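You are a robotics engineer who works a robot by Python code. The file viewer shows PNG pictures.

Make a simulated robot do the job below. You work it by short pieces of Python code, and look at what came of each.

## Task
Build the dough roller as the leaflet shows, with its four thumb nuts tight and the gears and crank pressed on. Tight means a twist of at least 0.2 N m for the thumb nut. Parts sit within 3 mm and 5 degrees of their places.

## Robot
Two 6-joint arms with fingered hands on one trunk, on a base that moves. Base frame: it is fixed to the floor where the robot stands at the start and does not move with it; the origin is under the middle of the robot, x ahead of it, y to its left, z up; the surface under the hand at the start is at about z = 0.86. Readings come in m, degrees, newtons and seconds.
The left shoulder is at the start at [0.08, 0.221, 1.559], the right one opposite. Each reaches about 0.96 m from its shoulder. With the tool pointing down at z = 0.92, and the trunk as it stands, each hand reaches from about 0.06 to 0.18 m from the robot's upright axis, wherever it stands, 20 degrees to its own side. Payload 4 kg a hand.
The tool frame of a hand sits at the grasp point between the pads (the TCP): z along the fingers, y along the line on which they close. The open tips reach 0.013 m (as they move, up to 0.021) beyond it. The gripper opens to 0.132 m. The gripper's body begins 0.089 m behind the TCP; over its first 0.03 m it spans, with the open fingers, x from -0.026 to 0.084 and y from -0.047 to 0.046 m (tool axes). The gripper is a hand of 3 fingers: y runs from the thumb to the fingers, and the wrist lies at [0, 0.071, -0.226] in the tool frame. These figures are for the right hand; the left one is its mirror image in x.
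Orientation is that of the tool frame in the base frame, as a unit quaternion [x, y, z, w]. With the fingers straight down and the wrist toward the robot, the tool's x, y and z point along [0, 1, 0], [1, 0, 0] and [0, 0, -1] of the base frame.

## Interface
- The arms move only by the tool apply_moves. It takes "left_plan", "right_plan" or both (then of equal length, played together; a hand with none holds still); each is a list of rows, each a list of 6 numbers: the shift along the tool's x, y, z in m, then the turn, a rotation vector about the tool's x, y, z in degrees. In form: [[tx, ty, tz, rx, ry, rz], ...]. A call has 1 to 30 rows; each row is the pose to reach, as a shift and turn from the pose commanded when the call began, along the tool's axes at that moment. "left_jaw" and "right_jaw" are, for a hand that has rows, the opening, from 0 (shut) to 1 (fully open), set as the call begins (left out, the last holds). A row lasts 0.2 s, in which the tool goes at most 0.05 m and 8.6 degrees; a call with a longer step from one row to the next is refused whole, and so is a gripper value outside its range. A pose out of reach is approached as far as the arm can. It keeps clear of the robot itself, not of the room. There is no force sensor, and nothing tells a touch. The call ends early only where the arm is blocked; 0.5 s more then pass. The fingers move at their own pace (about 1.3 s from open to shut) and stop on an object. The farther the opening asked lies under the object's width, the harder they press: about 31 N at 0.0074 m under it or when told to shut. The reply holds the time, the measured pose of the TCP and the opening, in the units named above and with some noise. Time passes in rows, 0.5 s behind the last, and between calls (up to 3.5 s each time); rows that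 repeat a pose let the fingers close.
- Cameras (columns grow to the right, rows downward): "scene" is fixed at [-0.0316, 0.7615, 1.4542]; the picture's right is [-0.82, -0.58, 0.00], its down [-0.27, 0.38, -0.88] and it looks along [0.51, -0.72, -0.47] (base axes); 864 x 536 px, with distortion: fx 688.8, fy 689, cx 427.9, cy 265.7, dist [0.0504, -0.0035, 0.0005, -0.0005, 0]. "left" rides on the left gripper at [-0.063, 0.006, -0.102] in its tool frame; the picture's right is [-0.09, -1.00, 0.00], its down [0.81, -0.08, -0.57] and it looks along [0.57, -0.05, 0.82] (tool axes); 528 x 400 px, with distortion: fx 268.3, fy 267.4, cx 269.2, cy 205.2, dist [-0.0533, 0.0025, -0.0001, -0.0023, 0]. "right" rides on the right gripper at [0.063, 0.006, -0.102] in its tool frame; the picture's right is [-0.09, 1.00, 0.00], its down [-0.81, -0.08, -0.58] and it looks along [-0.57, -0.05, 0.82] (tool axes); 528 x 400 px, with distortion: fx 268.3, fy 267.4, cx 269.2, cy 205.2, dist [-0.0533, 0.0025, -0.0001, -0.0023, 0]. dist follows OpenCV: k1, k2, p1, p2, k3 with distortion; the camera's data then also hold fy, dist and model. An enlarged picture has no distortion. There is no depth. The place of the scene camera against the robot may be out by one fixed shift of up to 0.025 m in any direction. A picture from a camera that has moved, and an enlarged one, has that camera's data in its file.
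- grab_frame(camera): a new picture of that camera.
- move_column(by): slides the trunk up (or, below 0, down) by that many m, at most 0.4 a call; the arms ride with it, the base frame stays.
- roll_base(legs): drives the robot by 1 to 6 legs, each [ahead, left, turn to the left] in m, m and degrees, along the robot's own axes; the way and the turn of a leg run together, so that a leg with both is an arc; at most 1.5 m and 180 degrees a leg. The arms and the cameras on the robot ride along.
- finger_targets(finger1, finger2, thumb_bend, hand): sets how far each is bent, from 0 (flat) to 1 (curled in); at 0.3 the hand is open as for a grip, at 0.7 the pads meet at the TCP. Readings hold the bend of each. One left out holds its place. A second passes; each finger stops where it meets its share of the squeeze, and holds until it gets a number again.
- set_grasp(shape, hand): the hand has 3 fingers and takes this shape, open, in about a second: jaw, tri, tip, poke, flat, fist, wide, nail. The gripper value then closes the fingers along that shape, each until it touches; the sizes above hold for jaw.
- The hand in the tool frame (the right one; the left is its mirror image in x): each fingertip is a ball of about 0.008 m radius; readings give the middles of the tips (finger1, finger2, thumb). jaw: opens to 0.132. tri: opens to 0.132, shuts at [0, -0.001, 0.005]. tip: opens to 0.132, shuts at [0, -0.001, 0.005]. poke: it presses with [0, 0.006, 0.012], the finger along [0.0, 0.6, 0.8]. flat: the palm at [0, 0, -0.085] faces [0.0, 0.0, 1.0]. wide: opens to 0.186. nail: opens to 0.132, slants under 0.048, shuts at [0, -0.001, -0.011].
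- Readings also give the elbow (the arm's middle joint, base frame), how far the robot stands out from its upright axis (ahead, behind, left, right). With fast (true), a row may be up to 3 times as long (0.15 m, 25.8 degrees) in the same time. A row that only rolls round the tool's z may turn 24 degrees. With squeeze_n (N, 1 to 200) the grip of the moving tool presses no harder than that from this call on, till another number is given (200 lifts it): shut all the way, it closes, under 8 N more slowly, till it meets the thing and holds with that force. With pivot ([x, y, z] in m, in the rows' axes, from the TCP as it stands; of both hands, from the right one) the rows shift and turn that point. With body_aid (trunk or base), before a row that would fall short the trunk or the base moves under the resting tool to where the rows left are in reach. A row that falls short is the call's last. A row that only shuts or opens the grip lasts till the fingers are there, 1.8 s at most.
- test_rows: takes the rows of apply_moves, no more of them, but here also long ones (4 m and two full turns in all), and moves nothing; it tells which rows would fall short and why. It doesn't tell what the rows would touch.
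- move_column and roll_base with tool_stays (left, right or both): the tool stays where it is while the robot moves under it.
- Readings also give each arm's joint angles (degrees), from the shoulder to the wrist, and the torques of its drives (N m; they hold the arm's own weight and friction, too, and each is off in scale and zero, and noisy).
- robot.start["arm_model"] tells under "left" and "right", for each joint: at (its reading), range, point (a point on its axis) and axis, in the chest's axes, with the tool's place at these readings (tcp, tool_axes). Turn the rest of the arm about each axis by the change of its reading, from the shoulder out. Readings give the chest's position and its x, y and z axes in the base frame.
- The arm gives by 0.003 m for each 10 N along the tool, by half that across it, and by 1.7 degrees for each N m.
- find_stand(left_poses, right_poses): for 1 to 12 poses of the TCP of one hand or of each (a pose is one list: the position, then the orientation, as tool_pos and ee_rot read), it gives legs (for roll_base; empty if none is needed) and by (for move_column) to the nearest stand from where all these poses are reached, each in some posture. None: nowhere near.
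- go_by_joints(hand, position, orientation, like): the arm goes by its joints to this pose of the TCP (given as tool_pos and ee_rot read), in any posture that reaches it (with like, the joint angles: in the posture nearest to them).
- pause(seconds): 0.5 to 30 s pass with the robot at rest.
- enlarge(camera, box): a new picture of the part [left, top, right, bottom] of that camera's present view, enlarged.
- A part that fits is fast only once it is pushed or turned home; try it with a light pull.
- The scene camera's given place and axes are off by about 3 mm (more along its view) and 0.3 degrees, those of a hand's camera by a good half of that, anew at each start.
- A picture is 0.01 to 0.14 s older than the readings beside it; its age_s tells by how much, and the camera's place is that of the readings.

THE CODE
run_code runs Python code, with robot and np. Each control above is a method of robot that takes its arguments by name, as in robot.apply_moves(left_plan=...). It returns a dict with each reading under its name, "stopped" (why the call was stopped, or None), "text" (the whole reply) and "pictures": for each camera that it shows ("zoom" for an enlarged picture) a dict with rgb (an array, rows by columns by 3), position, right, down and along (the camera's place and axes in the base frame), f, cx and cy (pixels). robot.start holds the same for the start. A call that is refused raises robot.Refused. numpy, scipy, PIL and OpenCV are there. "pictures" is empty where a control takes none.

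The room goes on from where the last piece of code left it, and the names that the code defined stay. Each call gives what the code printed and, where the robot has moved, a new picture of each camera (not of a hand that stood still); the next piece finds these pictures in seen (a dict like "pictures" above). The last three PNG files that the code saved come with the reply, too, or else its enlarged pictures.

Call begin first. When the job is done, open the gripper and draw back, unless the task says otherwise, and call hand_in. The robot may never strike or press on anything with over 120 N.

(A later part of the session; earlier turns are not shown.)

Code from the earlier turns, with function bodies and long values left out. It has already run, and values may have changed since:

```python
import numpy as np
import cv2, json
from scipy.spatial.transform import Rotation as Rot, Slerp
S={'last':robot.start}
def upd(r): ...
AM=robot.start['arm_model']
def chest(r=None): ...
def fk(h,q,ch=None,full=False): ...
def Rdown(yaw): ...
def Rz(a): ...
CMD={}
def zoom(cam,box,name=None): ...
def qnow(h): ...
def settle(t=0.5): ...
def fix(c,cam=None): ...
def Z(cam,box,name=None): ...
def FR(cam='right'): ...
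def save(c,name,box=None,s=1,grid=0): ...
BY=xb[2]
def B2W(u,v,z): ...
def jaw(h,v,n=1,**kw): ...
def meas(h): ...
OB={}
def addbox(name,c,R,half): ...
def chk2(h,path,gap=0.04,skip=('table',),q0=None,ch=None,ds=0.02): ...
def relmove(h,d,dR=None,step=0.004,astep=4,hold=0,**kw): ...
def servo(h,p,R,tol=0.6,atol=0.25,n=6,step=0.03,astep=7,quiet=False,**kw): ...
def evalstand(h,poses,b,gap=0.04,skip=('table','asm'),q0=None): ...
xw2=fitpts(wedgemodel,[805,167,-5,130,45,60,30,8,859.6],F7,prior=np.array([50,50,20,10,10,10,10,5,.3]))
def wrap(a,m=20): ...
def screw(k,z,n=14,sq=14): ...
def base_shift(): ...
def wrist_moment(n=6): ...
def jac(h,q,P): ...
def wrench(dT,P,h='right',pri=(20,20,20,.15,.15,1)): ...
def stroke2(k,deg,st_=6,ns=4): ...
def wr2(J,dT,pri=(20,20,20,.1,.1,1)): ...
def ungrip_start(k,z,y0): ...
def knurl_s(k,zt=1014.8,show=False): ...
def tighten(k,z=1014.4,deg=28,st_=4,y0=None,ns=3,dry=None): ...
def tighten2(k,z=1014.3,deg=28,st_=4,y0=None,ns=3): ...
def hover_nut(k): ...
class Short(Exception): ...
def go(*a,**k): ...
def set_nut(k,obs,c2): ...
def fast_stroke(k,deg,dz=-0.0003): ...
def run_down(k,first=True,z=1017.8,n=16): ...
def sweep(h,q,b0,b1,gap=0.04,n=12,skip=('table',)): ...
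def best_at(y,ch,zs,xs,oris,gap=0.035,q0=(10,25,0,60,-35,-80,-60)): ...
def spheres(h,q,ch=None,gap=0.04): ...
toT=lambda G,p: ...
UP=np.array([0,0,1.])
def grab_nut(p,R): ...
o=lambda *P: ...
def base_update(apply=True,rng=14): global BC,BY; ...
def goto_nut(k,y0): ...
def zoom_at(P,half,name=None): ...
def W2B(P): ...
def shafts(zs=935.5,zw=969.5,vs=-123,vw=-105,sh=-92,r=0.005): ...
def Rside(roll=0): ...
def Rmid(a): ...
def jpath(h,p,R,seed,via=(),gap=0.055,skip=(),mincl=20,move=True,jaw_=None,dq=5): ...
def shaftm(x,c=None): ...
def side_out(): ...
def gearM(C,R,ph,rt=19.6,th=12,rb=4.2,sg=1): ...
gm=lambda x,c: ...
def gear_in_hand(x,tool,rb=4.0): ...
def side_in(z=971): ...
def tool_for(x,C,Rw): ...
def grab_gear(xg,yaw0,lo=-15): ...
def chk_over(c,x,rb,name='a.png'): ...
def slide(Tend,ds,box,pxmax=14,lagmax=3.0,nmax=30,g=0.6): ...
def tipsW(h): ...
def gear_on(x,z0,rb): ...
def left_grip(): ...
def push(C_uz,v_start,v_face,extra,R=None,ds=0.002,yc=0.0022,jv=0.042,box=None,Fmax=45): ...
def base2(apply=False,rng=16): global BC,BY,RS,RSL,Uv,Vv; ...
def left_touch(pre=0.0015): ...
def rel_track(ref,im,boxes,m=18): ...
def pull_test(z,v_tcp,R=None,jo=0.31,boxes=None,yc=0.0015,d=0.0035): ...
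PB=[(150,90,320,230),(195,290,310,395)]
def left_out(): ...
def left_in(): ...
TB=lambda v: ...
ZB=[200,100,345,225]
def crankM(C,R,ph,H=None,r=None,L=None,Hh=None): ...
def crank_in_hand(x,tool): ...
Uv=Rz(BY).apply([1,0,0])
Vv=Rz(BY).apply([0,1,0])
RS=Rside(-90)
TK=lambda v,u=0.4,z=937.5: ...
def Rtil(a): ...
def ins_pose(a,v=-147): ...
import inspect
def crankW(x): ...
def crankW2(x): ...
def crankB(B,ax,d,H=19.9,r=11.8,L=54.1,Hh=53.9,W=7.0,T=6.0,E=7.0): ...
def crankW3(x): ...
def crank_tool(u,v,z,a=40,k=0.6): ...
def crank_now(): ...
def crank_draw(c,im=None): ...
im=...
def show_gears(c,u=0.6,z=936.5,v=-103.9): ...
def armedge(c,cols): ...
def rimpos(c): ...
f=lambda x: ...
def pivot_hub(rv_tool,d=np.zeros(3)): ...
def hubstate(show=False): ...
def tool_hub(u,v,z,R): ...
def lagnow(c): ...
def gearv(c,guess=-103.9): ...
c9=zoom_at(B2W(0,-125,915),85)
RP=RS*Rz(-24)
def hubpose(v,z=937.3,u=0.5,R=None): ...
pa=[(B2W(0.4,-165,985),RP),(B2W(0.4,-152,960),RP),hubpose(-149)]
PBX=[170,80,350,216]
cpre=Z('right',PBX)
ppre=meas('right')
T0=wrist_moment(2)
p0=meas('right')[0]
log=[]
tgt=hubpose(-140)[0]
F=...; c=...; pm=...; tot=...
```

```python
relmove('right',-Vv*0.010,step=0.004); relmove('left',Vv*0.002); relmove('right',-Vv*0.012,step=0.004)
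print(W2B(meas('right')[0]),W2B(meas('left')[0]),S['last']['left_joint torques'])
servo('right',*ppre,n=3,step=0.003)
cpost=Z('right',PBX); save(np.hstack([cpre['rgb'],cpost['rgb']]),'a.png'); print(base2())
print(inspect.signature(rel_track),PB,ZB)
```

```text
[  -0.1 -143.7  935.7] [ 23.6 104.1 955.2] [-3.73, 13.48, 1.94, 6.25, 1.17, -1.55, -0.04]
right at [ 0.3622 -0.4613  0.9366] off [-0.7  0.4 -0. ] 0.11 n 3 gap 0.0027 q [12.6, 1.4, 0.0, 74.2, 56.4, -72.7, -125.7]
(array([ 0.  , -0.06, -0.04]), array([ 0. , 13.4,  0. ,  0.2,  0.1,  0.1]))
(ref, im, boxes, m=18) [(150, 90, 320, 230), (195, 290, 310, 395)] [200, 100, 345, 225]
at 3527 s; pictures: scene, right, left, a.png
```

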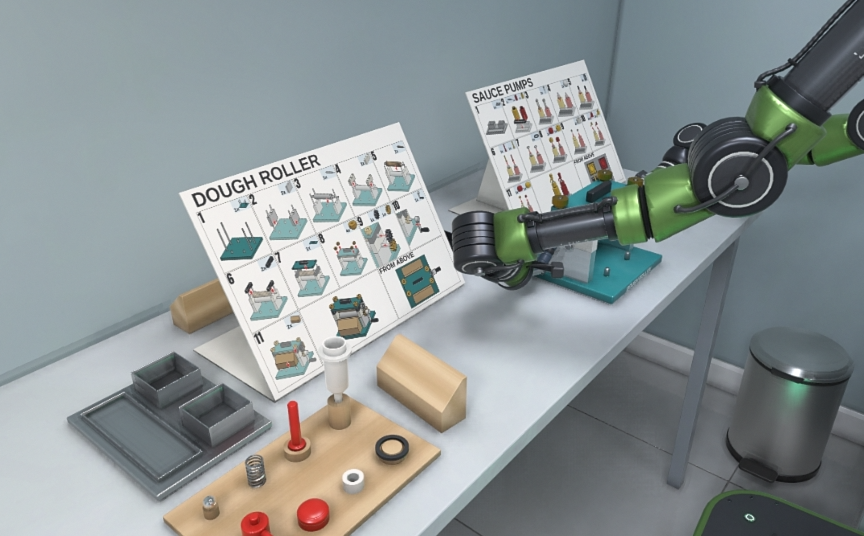

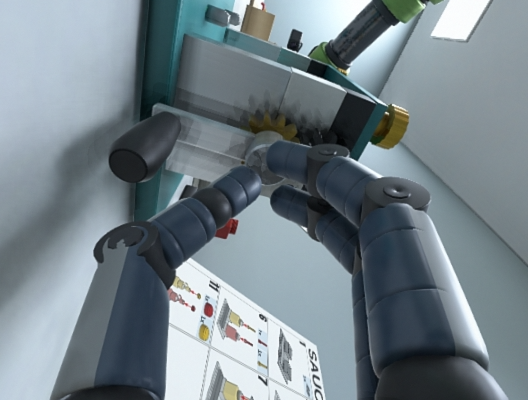

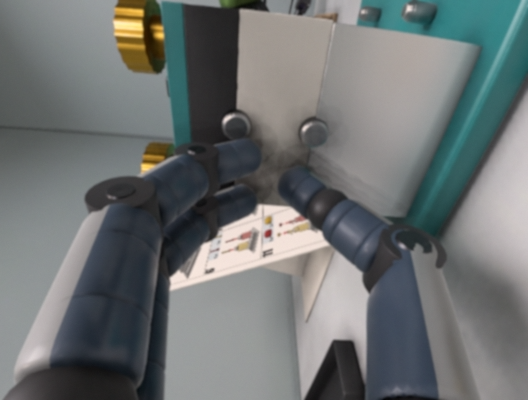

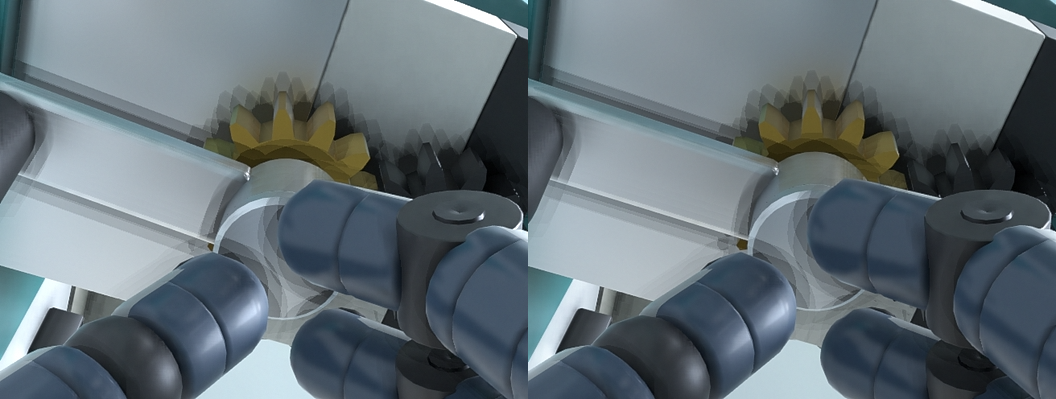

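```python
addbox('crankhandle',B2W(-2.5,-136,882),Rz(BY),[0.009,0.026,0.009])
for dl,pt in ((-24,0),(-35,0),(-35,8),(-45,10),(-24,12),(25,0),(35,0)):
    R=Rot.from_rotvec(-Uv*np.radians(pt))*RS*Rz(dl); print(dl,pt,R.apply([0,0,1]).round(2)); chk2('right',[(B2W(0.4,-148,937.5),R),(B2W(0.4,-126,937.5),R)],gap=0.034,skip=('crankhub','shaft','crankarm','gears'))
```

```text
-24 0 [ 0.08  1.   -0.  ]
   [ 0.362 -0.461  0.938] q [  13.    2.    0.   73.   56.  -73. -126.] err 0.0 margin 42 clear (5, 'crankhandle', 'fing')
   [ 0.363 -0.439  0.938] q [   9.    2.    0.   74.   57.  -70. -124.] err 0.0 margin 44 clear (1, 'crankhandle', 'fing')
-35 0 [ 0.08  1.   -0.  ]
   [ 0.362 -0.461  0.938] q [  13.    0.    0.   74.   62.  -67. -137.] err 0.0 margin 35 clear (3, 'cradle', 'cam')
   [ 0.363 -0.439  0.938] q [   9.    0.    0.   74.   62.  -64. -135.] err 0.0 margin 36 clear (9, 'crankhandle', 'fing')
-35 8 [ 0.08  0.99 -0.14]
   [ 0.362 -0.461  0.938] q [  11.   -1.    0.   81.   52.  -67. -131.] err 0.0 margin 41 clear (8, 'crankhandle', 'fing')
   [ 0.363 -0.439  0.938] q [   8.   -2.    0.   82.   51.  -64. -128.] err 0.0 margin 42 clear (13, 'crankhandle', 'fing')
-45 10 [ 0.08  0.98 -0.17]
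   [ 0.362 -0.461  0.938] q [  11.   -3.    0.   83.   55.  -62. -141.] err 0.0 margin 31 clear (6, 'cradle', 'cam')
   [ 0.363 -0.439  0.938] q [   7.   -3.    0.   83.   54.  -59. -138.] err 0.0 margin 33 clear (13, 'cradle', 'cam')
-24 12 [ 0.08  0.97 -0.21]
   [ 0.362 -0.461  0.938] q [  10.   -1.    0.   84.   43.  -73. -117.] err 0.0 margin 42 clear (7, 'crankhandle', 'fing')
   [ 0.363 -0.439  0.938] q [   6.   -1.    0.   84.   42.  -71. -114.] err 0.0 margin 43 clear (8, 'crankhandle', 'fing')
25 0 [0.08 1.   0.  ]
   [ 0.362 -0.461  0.938] q [  12.   12.    0.   61.   48. -100.  -88.] err 0.0 margin 15 clear (0, 'crankhandle', 'fing')
   [ 0.363 -0.439  0.938] q [  9.  12.   0.  61.  49. -98. -86.] err 0.0 margin 16 clear (-4, 'crankhandle', 'fing')
35 0 [ 0.08  1.   -0.  ]
   [ 0.362 -0.461  0.938] q [  11.   15.    0.   56.   48. -104.  -82.] err 0.0 margin 11 clear (1, 'crankhandle', 'fing')
   [ 0.363 -0.439  0.938] q [   9.   14.    0.   56.   49. -103.  -80.] err 0.0 margin 11 clear (4, 'crankhandle', 'fing')
at 3527 s; pictures: none, as the robot has not moved
```

```python
RQ=Rot.from_rotvec(-Uv*np.radians(8))*RS*Rz(-35)
def hq(v): return B2W(0.5,v,937.3)-RQ.apply([0,0.002,0]),RQ
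CMD['right']=meas('right'); go('right',[hq(-148)],step=0.005,quiet=True); jaw('right',0.25,n=2); servo('right',*hq(-146),n=2,step=0.003)
go('right',[hq(-132)],step=0.005,quiet=True); servo('right',*hq(-124.5),n=3,step=0.003)
QB=[170,90,350,226]
c0=Z('right',QB)
jaw('right',0,squeeze_n=10); settle(); print('gap',S['last']['right_finger_gap'],S['last']['right_fingertips'])
c1=Z('right',QB); save(np.hstack([c0['rgb'],c1['rgb']]),'a.png')
```

```text
right at [ 0.3626 -0.4593  0.935 ] off [-0.3  0.4 -0.7] 0.14 n 2 gap 0.032 q [10.8, -2.1, 0.0, 82.1, 51.8, -66.2, -130.6]
right at [ 0.3659 -0.4378  0.9363] off [1.2 0.4 0.6] 0.34 n 3 gap 0.032 q [7.4, -1.9, 0.0, 82.2, 51.3, -64.0, -128.3]
gap 0.0176 [[0.0121, 0.0157, 0.0054], [-0.012, 0.0165, 0.0049], [0.0001, -0.0174, 0.0031]]
at 3535 s; pictures: scene, right, a.png
```

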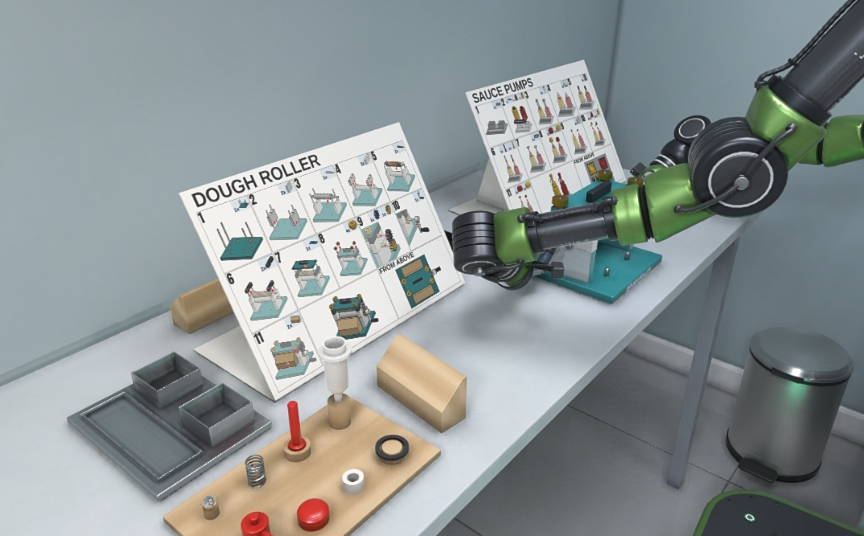

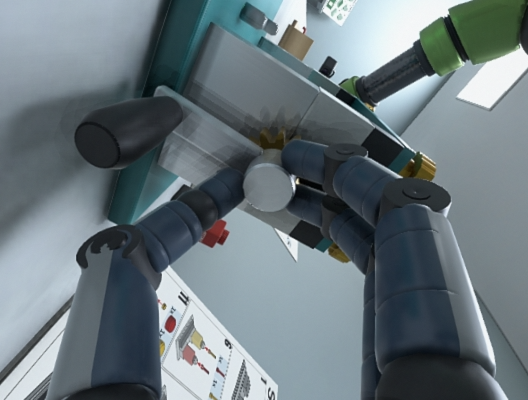

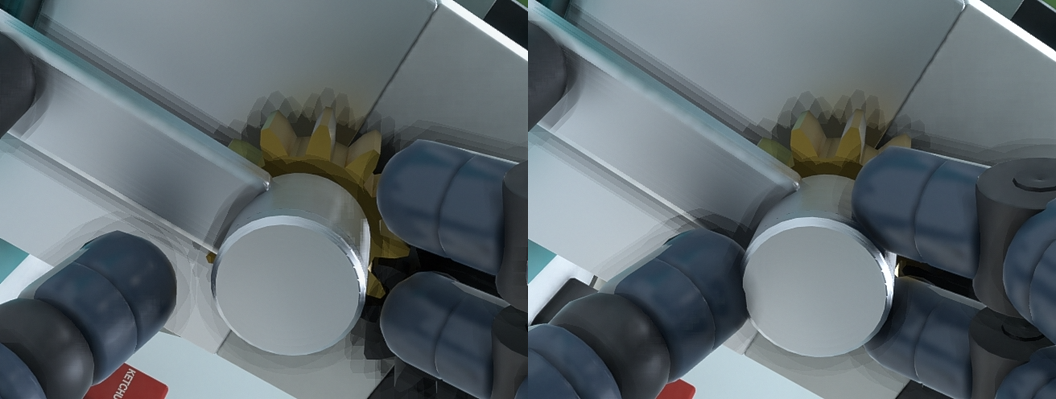

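```python
T0=wrist_moment(2); p0=meas('right')[0]; ims=[c1['rgb']]
for i in range(3):
    relmove('right',-Vv*0.002); pm=meas('right')[0]; F=Rz(-BY).apply(wr2(jac('right',qnow('right'),pm),wrist_moment(2)-T0)[:3]); im=Z('right',QB)['rgb']; ims.append(im)
    print('adv %.1f'%((pm-p0)@Vv*1000),'dF',F.round(0),'gear,hub',rel_track(ims[0],im,[(255,100,345,160),(215,205,330,350)],30),S['last']['right_finger_gap'])
relmove('right',Vv*0.006); print('back %.1f'%((meas('right')[0]-p0)@Vv*1000))
save(np.vstack([np.hstack(ims[:2]),np.hstack(ims[2:])]),'a.png')
```

```text
Traceback (most recent call last):
  File "code287", line 4, in <module>
    print('adv %.1f'%((pm-p0)@Vv*1000),'dF',F.round(0),'gear,hub',rel_track(ims[0],im,[(255,100,345,160),(215,205,330,350)],30),S['last']['right_finger_gap'])
                                                                  ~~~~~~~~~^^^^^^^^^^^^^^^^^^^^^^^^^^^^^^^^^^^^^^^^^^^^^^^^^^^^
  File "code222", line 2, in rel_track
    return [subshift(ref[t:b,l:r],im[t:b,l:r],m)[0].round(1) for l,t,r,b in boxes]
            ~~~~~~~~^^^^^^^^^^^^^^^^^^^^^^^^^^^^
  File "code49", line 3, in subshift
    s=cv2.matchTemplate(edges(im),edges(ref)[m:-m,m:-m],cv2.TM_CCOEFF_NORMED); _,v,_,(u,w)=cv2.minMaxLoc(s)
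cv2.error: OpenCV(4.12.0) /io/opencv/modules/imgproc/src/templmatch.cpp:587: error: (-215:Assertion failed) corr.rows <= img.rows + templ.rows - 1 && corr.cols <= img.cols + templ.cols - 1 in function 'crossCorr'
at 3538 s; pictures: scene, 10810_zoom.png
```

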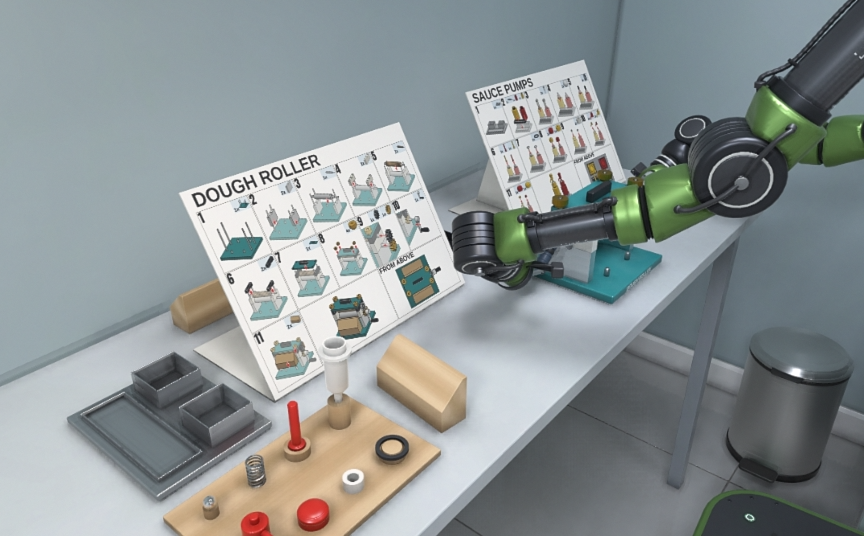

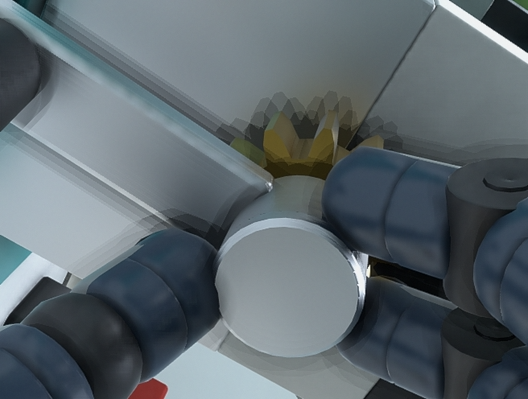

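```python
TB=[(245,92,355,165),(215,205,330,350)]
print('adv %.1f'%((pm-p0)@Vv*1000),F.round(0),rel_track(ims[0],im,TB,14))
for i in range(2):
    relmove('right',-Vv*0.002); pm=meas('right')[0]; F=Rz(-BY).apply(wr2(jac('right',qnow('right'),pm),wrist_moment(2)-T0)[:3]); im=Z('right',QB)['rgb']; ims.append(im)
    print('adv %.1f'%((pm-p0)@Vv*1000),'dF',F.round(0),'gear,hub',rel_track(ims[0],im,TB,14),S['last']['right_finger_gap'])
save(np.vstack([np.hstack(ims[:2]),np.hstack(ims[2:])]),'a.png')
```

```text
adv -1.6 [-1. -3. -0.] [array([0.9, 0.4], dtype=float32), array([0. , 0.8], dtype=float32)]
adv -3.2 dF [ 1. -3. -1.] gear,hub [array([ 2.1, -0.7], dtype=float32), array([ 1.9, -1.2], dtype=float32)] 0.0172
adv -4.7 dF [-0. -5.  0.] gear,hub [array([ 2.7, -2.5], dtype=float32), array([ 4.4, -4.6], dtype=float32)] 0.0166
at 3541 s; pictures: scene, left, a.png
```

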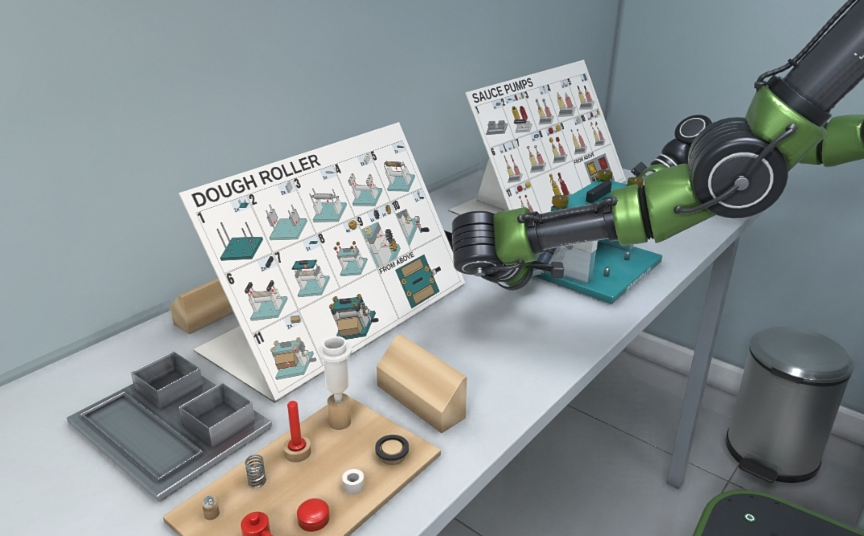

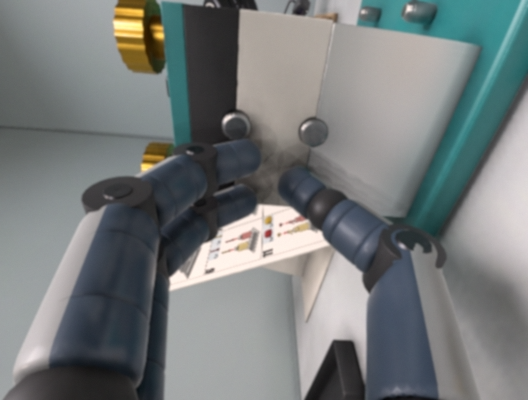

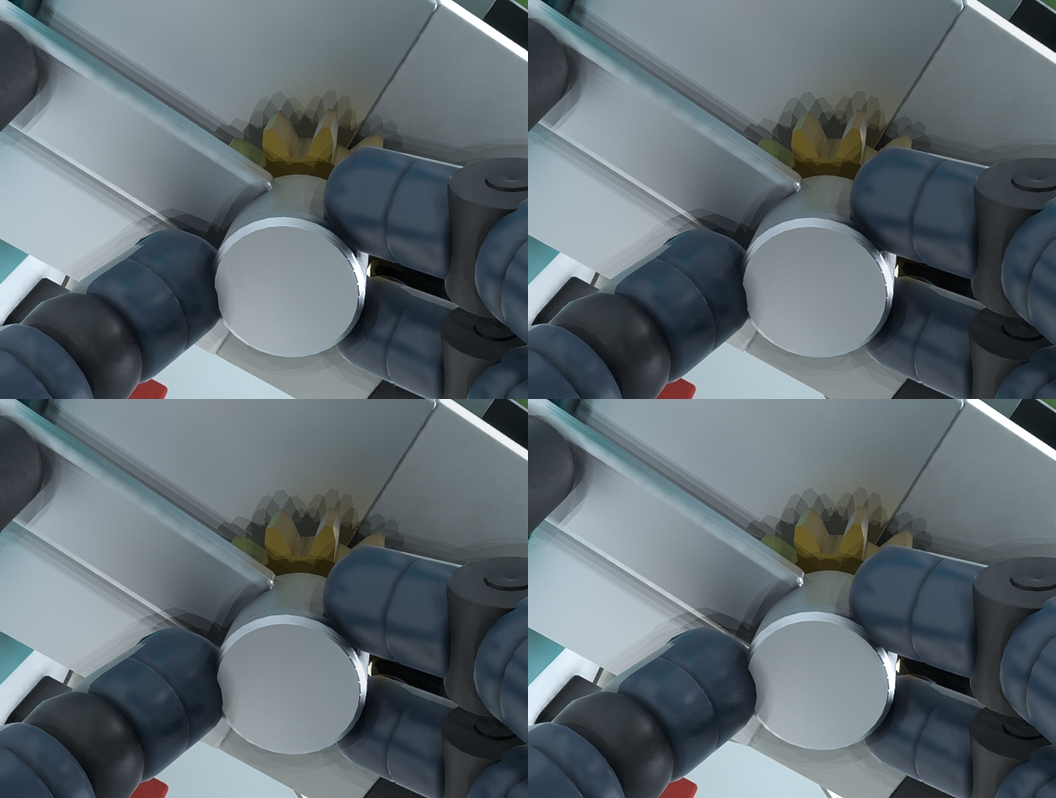

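```python
relmove('right',Vv*0.006); print('back %.1f'%((meas('right')[0]-p0)@Vv*1000),S['last']['right_finger_gap'])
def roll_hub(deg):
    p,R=meas('right'); C=B2W(0.5,-120,937.3); dR=Rot.from_rotvec(Vv*np.radians(deg)); relmove('right',dR.apply(p-C)-(p-C),dR,astep=3)
QB2=[120,70,420,297]; a=Z('right',QB2); la=Z('left',[200,80,360,200])
roll_hub(12); b=Z('right',QB2); print(S['last']['right_finger_gap'])
save(np.hstack([a['rgb'],b['rgb']]),'a.png')
```

```text
back -3.5 0.0172
0.0175
at 3543 s; pictures: scene, right, left, a.png
```

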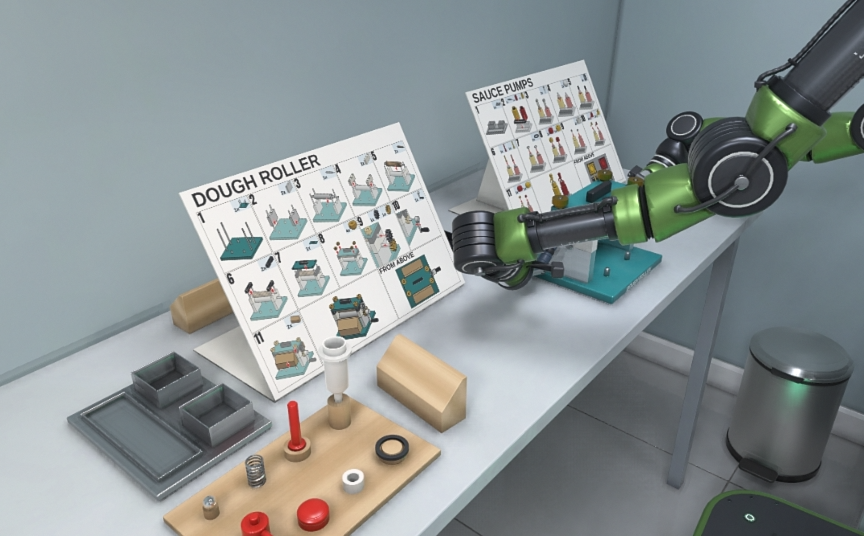

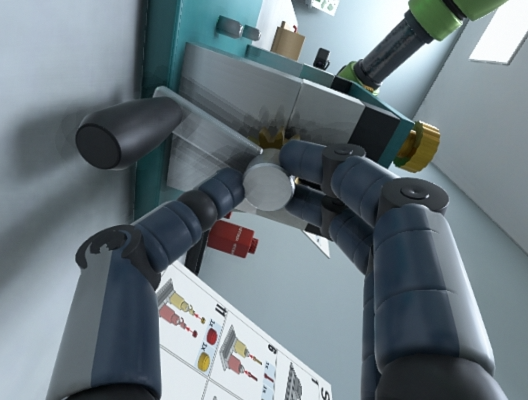

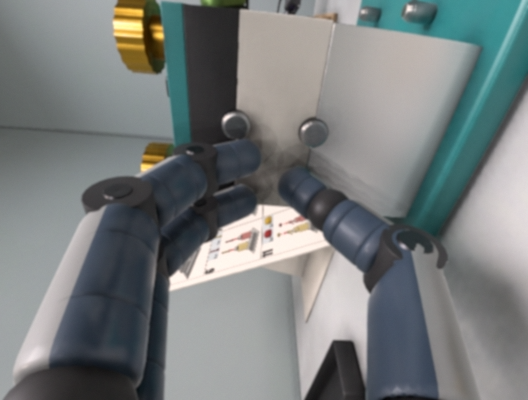

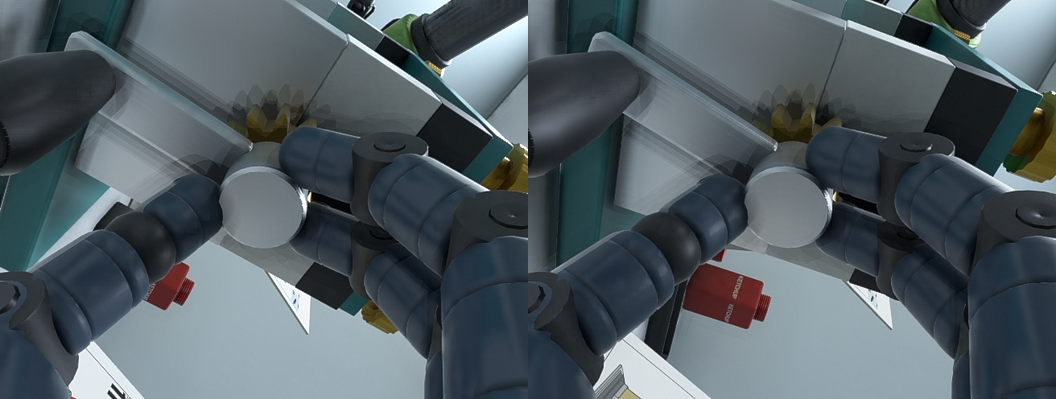

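```python
roll_hub(-14.5)
jaw('right',0.26,n=3); settle()
p,R=meas('right'); CMD['right']=(p,R); print(W2B(p))
pa=[(B2W(0.5,-138,937),R),(B2W(0.5,-146,941),R),(B2W(0.4,-155,965),RQ),(B2W(0.4,-170,990),RP),(B2W(0,-205,1010),RS*Rz(-10))]
e,cl,q=chk2('right',pa,gap=0.034,skip=('crankhub','shaft','crankarm','gears'))
assert cl>=4
go('right',pa[:2],step=0.005,quiet=True); go('right',pa[2:],step=0.012,quiet=True); settle()
c10=zoom_at(B2W(0,-120,925),85); save(np.hstack([c9['rgb'],c10['rgb']]),'a.png')
```

```text
[   2.1 -125.8  937.6]
   [ 0.362 -0.451  0.937] q [   9.   -2.    0.   81.   53.  -64. -132.] err 0.0 margin 40 clear (14, 'crankhandle', 'fing')
   [ 0.362 -0.459  0.941] q [  11.   -2.    0.   82.   53.  -66. -133.] err 0.0 margin 39 clear (14, 'cradle', 'cam')
   [ 0.361 -0.468  0.965] q [  12.   -3.    0.   87.   50.  -70. -127.] err 0.0 margin 42 clear (24, 'cradle', 'cam')
   [ 0.36  -0.483  0.99 ] q [  16.   -0.    0.   85.   54.  -80. -120.] err 0.0 margin 35 clear (42, 'cradle', 'cam')
   [ 0.357 -0.518  1.01 ] q [  20.    3.    0.   86.   50.  -95. -109.] err 0.0 margin 20 clear (68, 'cradle', 'fing')
at 3552 s; pictures: scene, right, left, a.png
```

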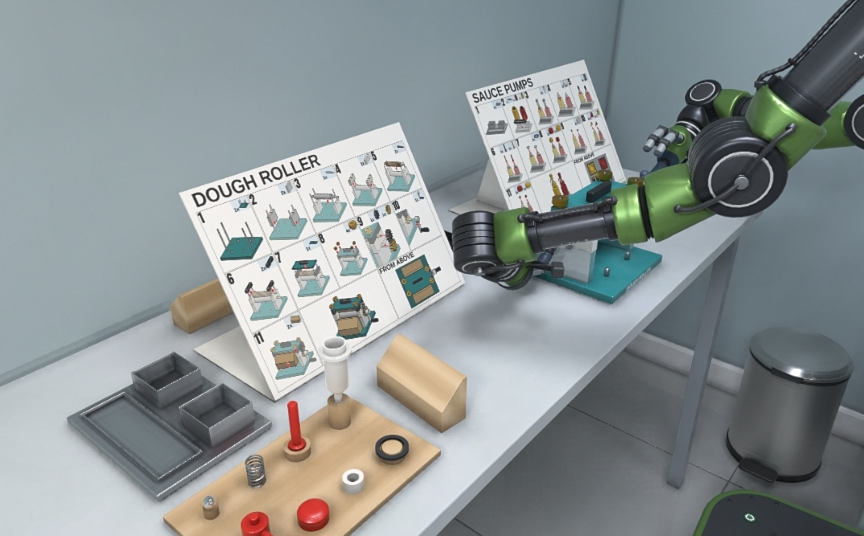

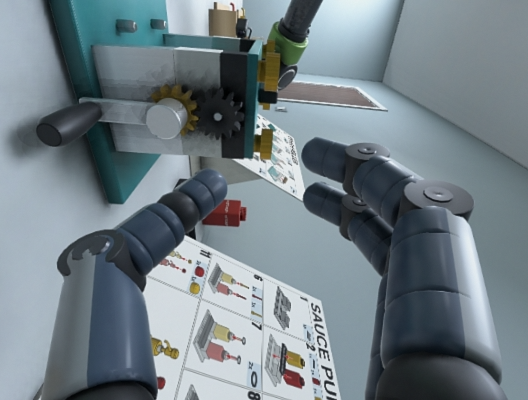

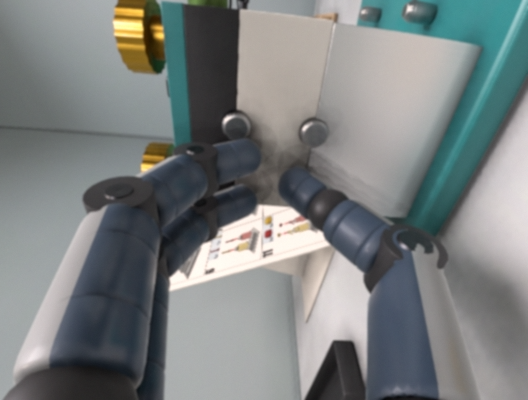

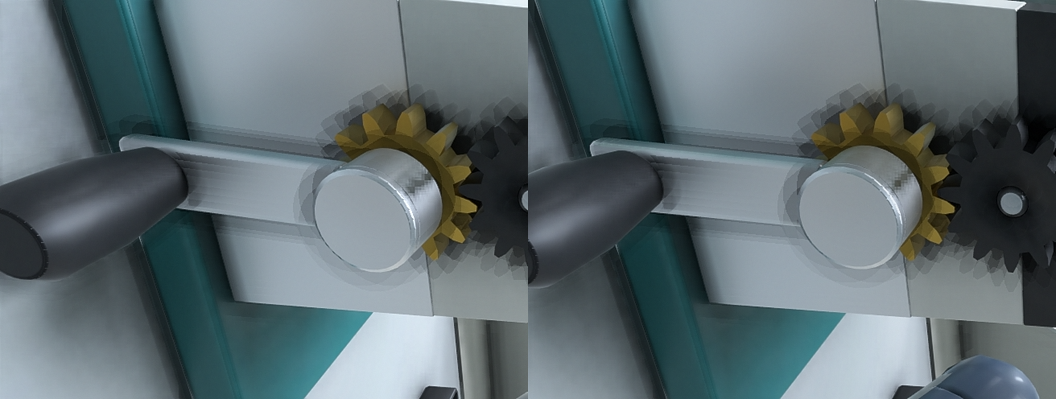

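```python
print(left_out())
P,Q=fk('left',np.array([35,90,0,106,6,-100,-60.])); print(jpath('left',P,Rot.from_matrix(Q),[35,90,0,106,6,-100,-60],gap=0.01,mincl=25))
print(side_out()); print(base2())
a=Z('scene',[255,320,335,390]); b=Z('scene',[315,280,395,350]); c=Z('scene',[380,240,460,315])
save(a['rgb'],'a.png'); save(b['rgb'],'b.png'); save(c['rgb'],'c.png')
```

```text
q1 [  45.   45.    0.  120.    5. -100. -100.] margin 8 clear (64, 'asm', 'tip') range [ 0.4  -0.14  1.01] [0.48 0.19 1.48] 20
True
q1 [  35.   90.    0.  106.    6. -100.  -60.] margin 15 clear (333, 'asm', 'elbow') range [0.43 0.05 1.52] [0.48 0.19 1.94] 10
True
right at [ 0.3568 -0.5196  1.0099] err mm [ 0.3 -1.5 -0.1] deg [-0.1 -0.1  0.1] gap 0.0343 q [20.4, 2.4, 0.0, 86.5, 50.5, -94.8, -108.7]
q1 [ -26.    9.    0.  118.  -28.  -96. -145.] margin 10 clear (61, 'asm', 'tip') range [ 0.32 -0.6   1.01] [ 0.37 -0.46  1.09] 20
True
(array([ 0.04, -0.06, -0.02]), array([0.1, 0.1, 0.1, 0.3, 0. , 0. ]))
at 3570 s; pictures: scene, right, left, a.png, b.png, c.png
```

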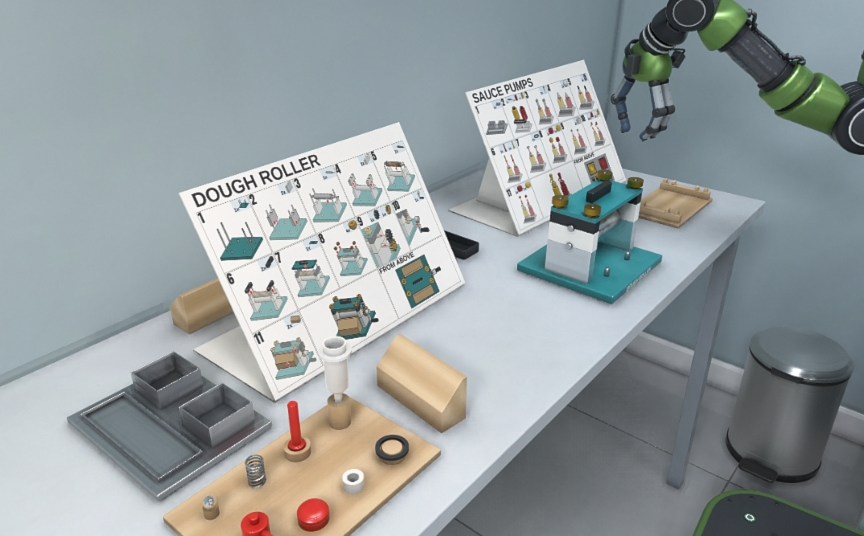

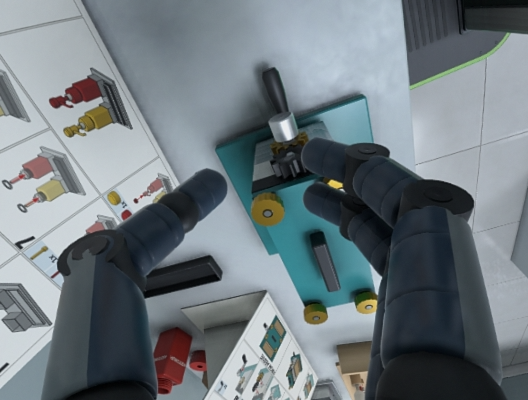

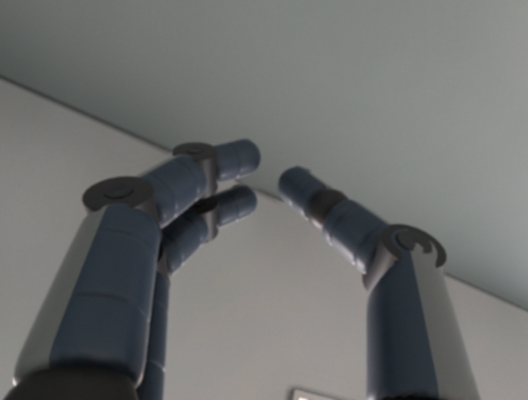

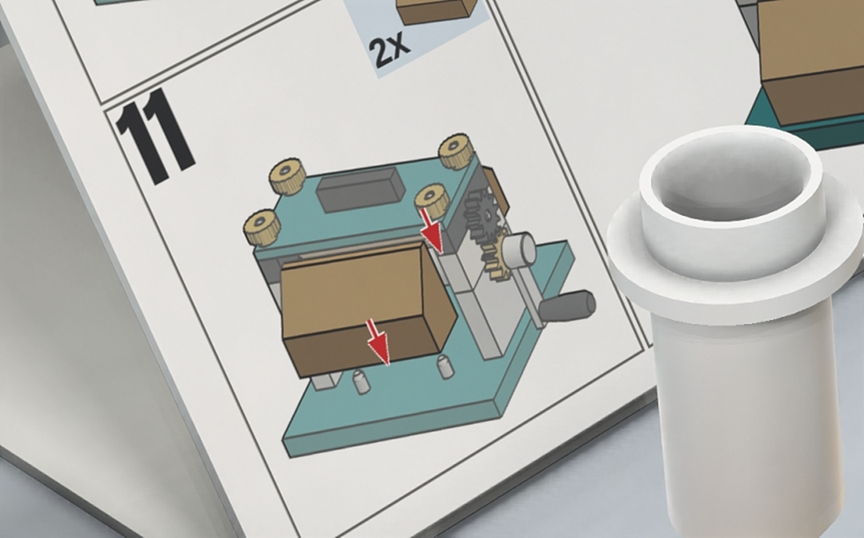

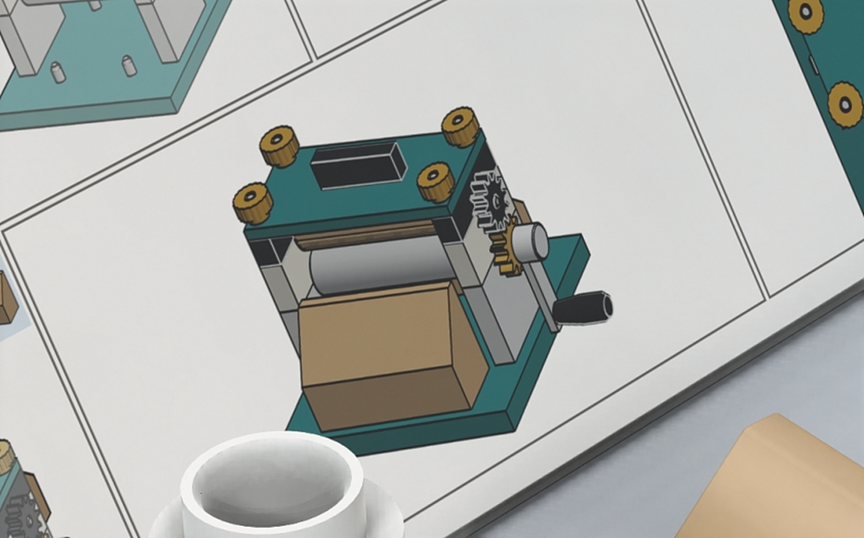

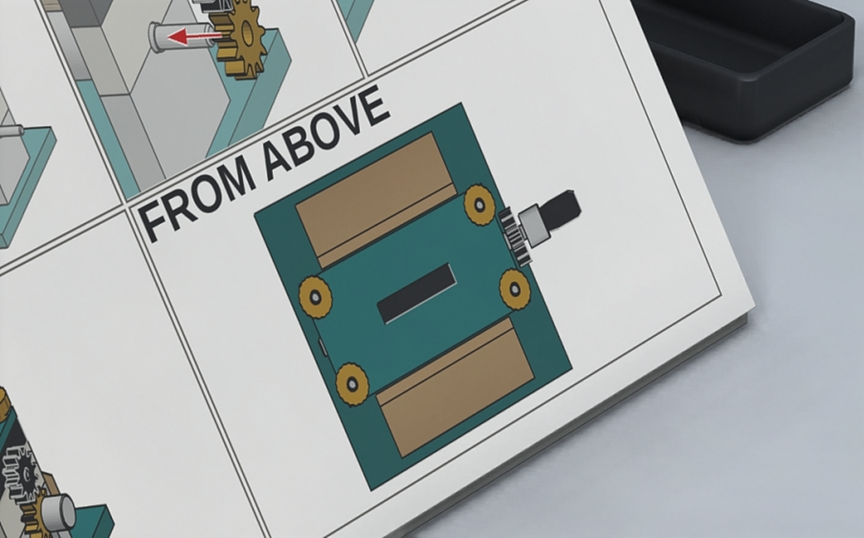

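```python
for k,(c_,R_,h_) in OB.items(): print(k,c_.round(3),Rot.from_matrix(R_).as_euler('ZYX',degrees=True).round(0),h_.round(3))
H=cv2.getPerspectiveTransform(np.float32([(255,213),(462,103),(572,368),(371,490)]),np.float32([(95,100),(95,-100),(-95,-100),(-95,100)]))
pts=np.float32([[(378,393),(511,319),(533,379),(402,458),(382,406),(515,332),(296,204),(431,131),(456,193),(321,267),(316,255),(452,182),(315,297),(479,204),(514,289),(352,384),(372,391),(316,275)]])
print(cv2.perspectiveTransform(pts,H)[0].round(1).tolist())
```

```text
leaf1 [0.619 0.076 0.993] [-5. 30.  0.] [0.003 0.21  0.15 ]
stand1 [0.692 0.07  0.93 ] [ -5. -25.   0.] [0.003 0.13  0.09 ]
leaf2 [ 0.585 -0.572  0.993] [-8. 30.  0.] [0.003 0.21  0.15 ]
stand2 [ 0.658 -0.583  0.93 ] [ -8. -25.   0.] [0.003 0.13  0.09 ]
wall [ 1.301 -0.919  1.2  ] [-5.  0.  0.] [0.5 3.  2. ]
table [0.565 0.147 0.839] [-5.  0.  0.] [0.305 1.    0.02 ]
bottle [ 0.79 -0.04  0.94] [0. 0. 0.] [0.035 0.035 0.08 ]
asm [ 0.373 -0.314  0.947] [-5.  0.  0.] [0.044 0.094 0.071]
plate [ 0.372 -0.315  0.868] [-5.  0.  0.] [0.095 0.1   0.008]
btray [ 0.652 -0.218  0.87 ] [0. 0. 0.] [0.08  0.026 0.011]
mtray [0.692 0.357 0.88 ] [-5.  0.  0.] [0.04  0.04  0.021]
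wedge2 [0.811 0.184 0.889] [-4.  0.  0.] [0.022 0.064 0.03 ]
wedge1 [0.39  0.175 0.894] [-5.  0.  0.] [0.068 0.025 0.035]
pumpkit [0.44 0.29 0.93] [-5.  0.  0.] [0.03  0.03  0.075]
cradle [ 0.345 -0.675  0.874] [-5.  0.  0.] [0.06  0.085 0.016]
shaft [ 0.364 -0.426  0.938] [-5.  0.  0.] [0.005 0.01  0.005]
gears [ 0.365 -0.411  0.954] [-5.  0.  0.] [0.019 0.006 0.036]
crankhub [ 0.364 -0.432  0.937] [-5.  0.  0.] [0.012 0.012 0.012]
crankarm [ 0.365 -0.425  0.905] [-5.  0.  0.] [0.009 0.005 0.032]
crankhandle [ 0.36  -0.449  0.882] [-5.  0.  0.] [0.009 0.026 0.009]
[[-43.70000076293945, 63.599998474121094], [-46.0, -66.5], [-87.80000305175781, -64.0], [-87.69999694824219, 66.0999984741211], [-52.20000076293945, 64.80000305175781], [-54.79999923706055, -65.30000305175781], [87.80000305175781, 65.9000015258789], [88.30000305175781, -64.9000015258789], [44.599998474121094, -64.30000305175781], [44.79999923706055, 67.0], [53.099998474121094, 67.0], [52.20000076293945, -64.80000305175781], [29.899999618530273, 81.19999694824219], [30.799999237060547, -79.4000015258789], [-29.700000762939453, -79.19999694824219], [-30.299999237060547, 80.69999694824219], [-40.599998474121094, 67.5999984741211], [41.79999923706055, 73.4000015258789]]
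at 3570 s; pictures: none, as the robot has not moved
```

```python
print(xw2, AM['right']['range'], S['last']['robot x, y, heading'],chest()[0])
CMD['right']=meas('right'); go('right',[(np.array([0.37,-0.40,1.13]),Rdown(148))],quiet=True)
r=upd(robot.set_grasp(shape='wide',hand='right')); print(r['right_fingertips'],r['right_finger_gap'],[ (k,v) for k,v in r.items() if 'bend' in k])
a=Z('scene',[560,0,740,130]); save(a['rgb'],'a.png')
jaw('right',0.69,n=3); r=S['last']; print(r['right_fingertips'],r['right_finger_gap'],[ (k,v) for k,v in r.items() if 'bend' in k])
sW=Z('scene',[560,0,740,130]); save(sW['rgb'],'b.png'); TW=meas('right')
```

```text
[811.114  183.9285  -3.907  128.7115  43.532   67.3025  33.5399   6.7229 859.6718] [[-107.0, 107.0], [-66.0, 124.0], [0.0, 0.0], [2.0, 147.0], [-164.0, 164.0], [-115.0, 115.0], [-172.0, 172.0]] [-0.131, -0.3863, 0.2] [-0.1234 -0.3839  1.4984]
[[0.0124, 0.0997, -0.0111], [-0.0121, 0.1002, -0.011], [0.0001, -0.1022, -0.0136]] 0.1854 [('left_bend', [0.67, 0.68, 0.68]), ('right_bend', [0.04, 0.04, 0.17])]
[[0.0116, 0.0723, 0.0056], [-0.0119, 0.0718, 0.0053], [0.0002, -0.0738, 0.0044]] 0.1272 [('left_bend', [0.67, 0.68, 0.68]), ('right_bend', [0.31, 0.31, 0.32])]
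at 3574 s; pictures: scene, right, a.png, b.png
```

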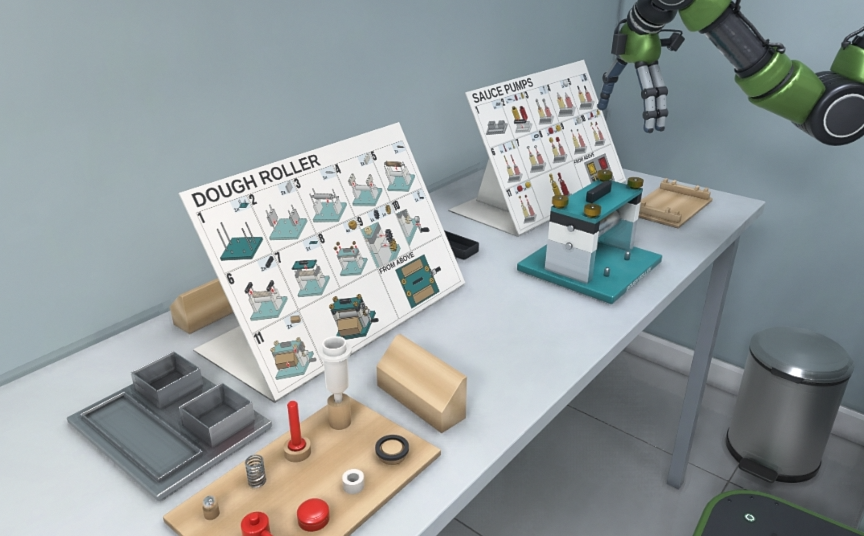

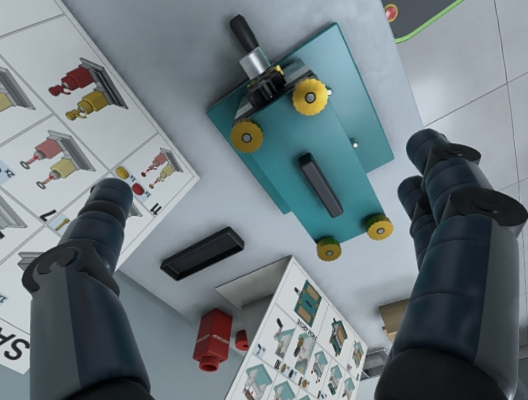

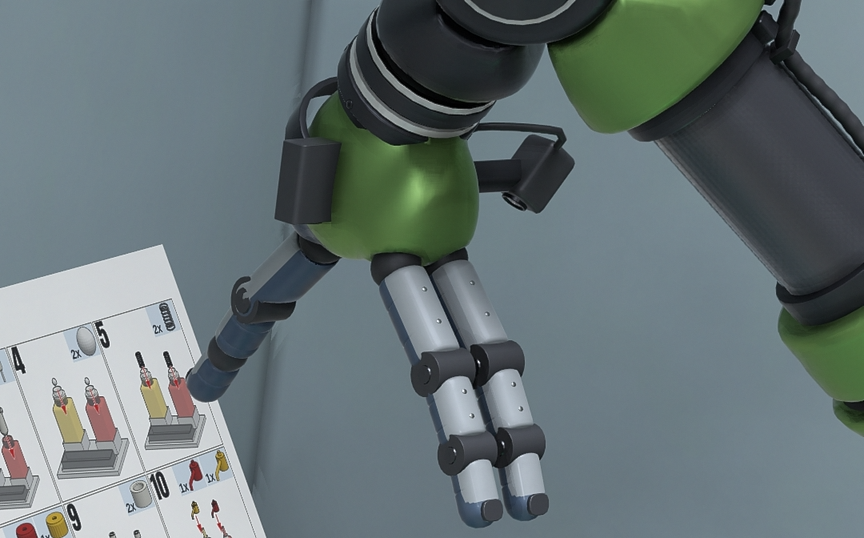

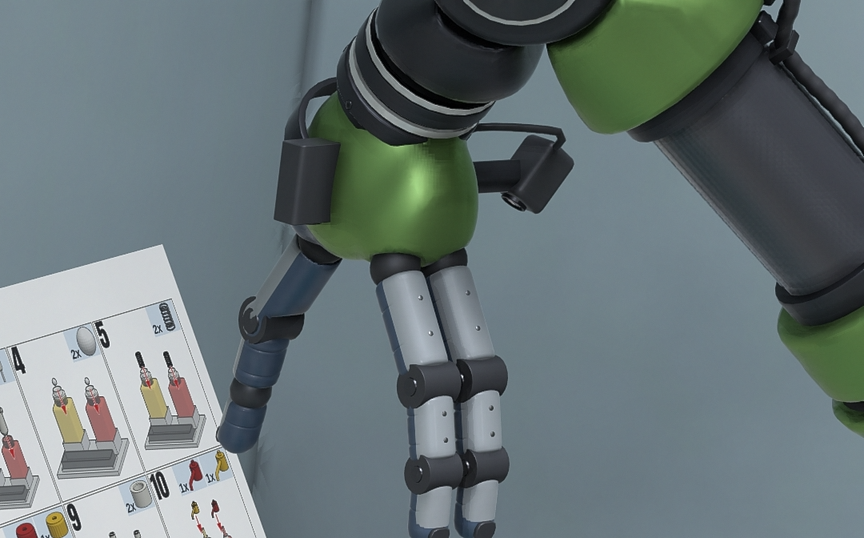

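```python
def onplane(c,uv,T,x):
    p,R=T; d=c['along']+(uv[0]-c['cx'])/c['f']*c['right']+(uv[1]-c['cy'])/c['f']*c['down']; o=R.inv().apply(c['position']-p); d=R.inv().apply(d); t=(x-o[0])/d[0]; return ((o+t*d)*1000).round(1)
print(TW[1].inv().apply(sW['position']-TW[0]))
for nm,uv,x in (('thumb base',(319,250),0),('thumb mid',(275,324),0),('thumb dist',(248,393),0),('thumb tip',(236,436),0),('f base',(395,268),-0.012),('f mid cap',(411,385),-0.023),('f dist cap',(419,472),-0.022)):
    print(nm,onplane(sW,uv,TW,x))
cW=FR('right')
```

```text
[-0.7767  0.965  -0.3325]
thumb base [  0.  -32.7 -81.3]
thumb mid [  0.  -56.1 -45.8]
thumb dist [  0.  -69.3 -13.1]
thumb tip [  0.  -74.3   7.2]
f base [-12.   31.4 -87.3]
f mid cap [-23.   63.8 -49.5]
f dist cap [-22.   74.6 -17.6]
at 3574 s; pictures: none, as the robot has not moved
```

```python
del OB['asm']
addbox('blockL',B2W(0,80,937),Rz(BY),[0.04,0.009,0.062]); addbox('blockR',B2W(0,-80,937),Rz(BY),[0.04,0.009,0.062]); addbox('top',B2W(0,0,995),Rz(BY),[0.041,0.09,0.004]); addbox('handle',B2W(0,0,1008),Rz(BY),[0.008,0.036,0.01]); addbox('rollers',B2W(0,0,954),Rz(BY),[0.016,0.07,0.033])
for i,(u,v) in enumerate(((30,80),(30,-80),(-30,80),(-30,-80))): addbox('nut%d'%i,B2W(u,v,1007),Rz(BY),[0.0135,0.0135,0.009])
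def wgrip(cxy,yaw,z0,tau=25,s=22,h=35,flip=False,lean=0):
    """wedge: bottom centre cxy,z0; yaw = heading from tall face to low face. camera on the tall side unless flip"""
    Rw=Rz(yaw); o=Rw.apply([1,0,0]); tip=np.array([cxy[0],cxy[1],z0])+o*(s-22)/1000+UP*h/1000
    R=Rot.from_rotvec(Rw.apply([0,1,0])*np.radians(tau))*Rdown(yaw+90+(180 if flip else 0))*Rot.from_euler('x',lean,degrees=True)
    return tip-R.apply([0,0,0.005]),R
def wplace(side,dz=0,du=0,**k): return wgrip(B2W(side*(66+du),0,0)[:2],BY+(0 if side>0 else 180),0.876+dz/1000,**k)
T=wplace(1); print(T[1].apply([0,0,1]),T[1].apply([1,0,0]))
def ev(poses,b,seeds,gap=0.15,skip=('table','wedge1','plate')):
    best=None
    for sd in seeds:
        r=evalstand('right',poses,b,gap,skip,q0=sd)
        if r and (best is None or r[0]>best[0]): best=r
    return best
seeds=[[0,20,0,80,s,-80,a] for s in (-30,30) for a in (-100,-20,20,100)]
for nm,poses in (('rear',[wplace(1),wplace(1,25,25)]),('front',[wplace(-1),wplace(-1,25,25)]),('pick1',[wgrip((0.39,0.175),85,0.86),wgrip((0.39,0.175),85,0.93)])):
    for b in ([-0.131,-0.386,0,1.5],[-0.08,-0.295,0,1.58],[-0.08,-0.1,0,1.58],[0.0,-0.1,0,1.58],[-0.1,0.1,0,1.58],[-0.1,0.3,0,1.58],[-0.05,0.45,0,1.58]):
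        r=ev(poses,b,seeds); print(nm,b,None if r is None else (round(r[0]),r[1][0][0],round(r[1][0][1]),r[1][0][2].round(0)))
```

```text
[-0.4212  0.0346 -0.9063] [-0.9033  0.0743  0.4226]
rear [-0.131, -0.386, 0, 1.5] None
rear [-0.08, -0.295, 0, 1.58] None
rear [-0.08, -0.1, 0, 1.58] (7, (7, 'blockL', 'tip'), 19, array([ -7.,  36.,   0.,  28., -35., -96., -82.]))
rear [0.0, -0.1, 0, 1.58] (7, (7, 'blockL', 'tip'), 8, array([  -8.,   16.,    0.,   61.,  -36., -107.,  -88.]))
rear [-0.1, 0.1, 0, 1.58] None
rear [-0.1, 0.3, 0, 1.58] None
rear [-0.05, 0.45, 0, 1.58] None
front [-0.131, -0.386, 0, 1.5] (7, (7, 'blockR', 'tip'), 46, array([-43.,  -5.,   0., 101.,  15., -52., 123.]))
front [-0.08, -0.295, 0, 1.58] (7, (7, 'blockR', 'tip'), 48, array([-35., -18.,   0.,  99.,  26., -40., 106.]))
front [-0.08, -0.1, 0, 1.58] (7, (7, 'blockR', 'tip'), 31, array([  14.,  -24.,    0.,  103., -133.,   70., -122.]))
front [0.0, -0.1, 0, 1.58] (7, (7, 'blockR', 'tip'), 31, array([  23.,  -35.,    0.,  109., -132.,   73., -132.]))
front [-0.1, 0.1, 0, 1.58] (7, (7, 'blockR', 'tip'), 18, array([  48.,   -5.,    0.,   88., -136.,   97., -143.]))
front [-0.1, 0.3, 0, 1.58] (7, (7, 'blockR', 'tip'), 12, array([  64.,   24.,    0.,   50., -142.,  100., -160.]))
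front [-0.05, 0.45, 0, 1.58] None
pick1 [-0.131, -0.386, 0, 1.5] None
pick1 [-0.08, -0.295, 0, 1.58] None
pick1 [-0.08, -0.1, 0, 1.58] None
pick1 [0.0, -0.1, 0, 1.58] None
pick1 [-0.1, 0.1, 0, 1.58] (-6, (-6, 'pumpkit', 'box'), 29, array([ -49.,   33.,    0.,   31.,  -51.,  -66., -113.]))
pick1 [-0.1, 0.3, 0, 1.58] (-6, (-6, 'pumpkit', 'box'), 34, array([ -30.,    5.,    0.,   73.,  -46.,  -61., -138.]))
pick1 [-0.05, 0.45, 0, 1.58] (-6, (-6, 'pumpkit', 'box'), 15, array([  -9.,  -10.,    0.,   89.,  -39.,  -48., -157.]))
at 3574 s; pictures: none, as the robot has not moved
```

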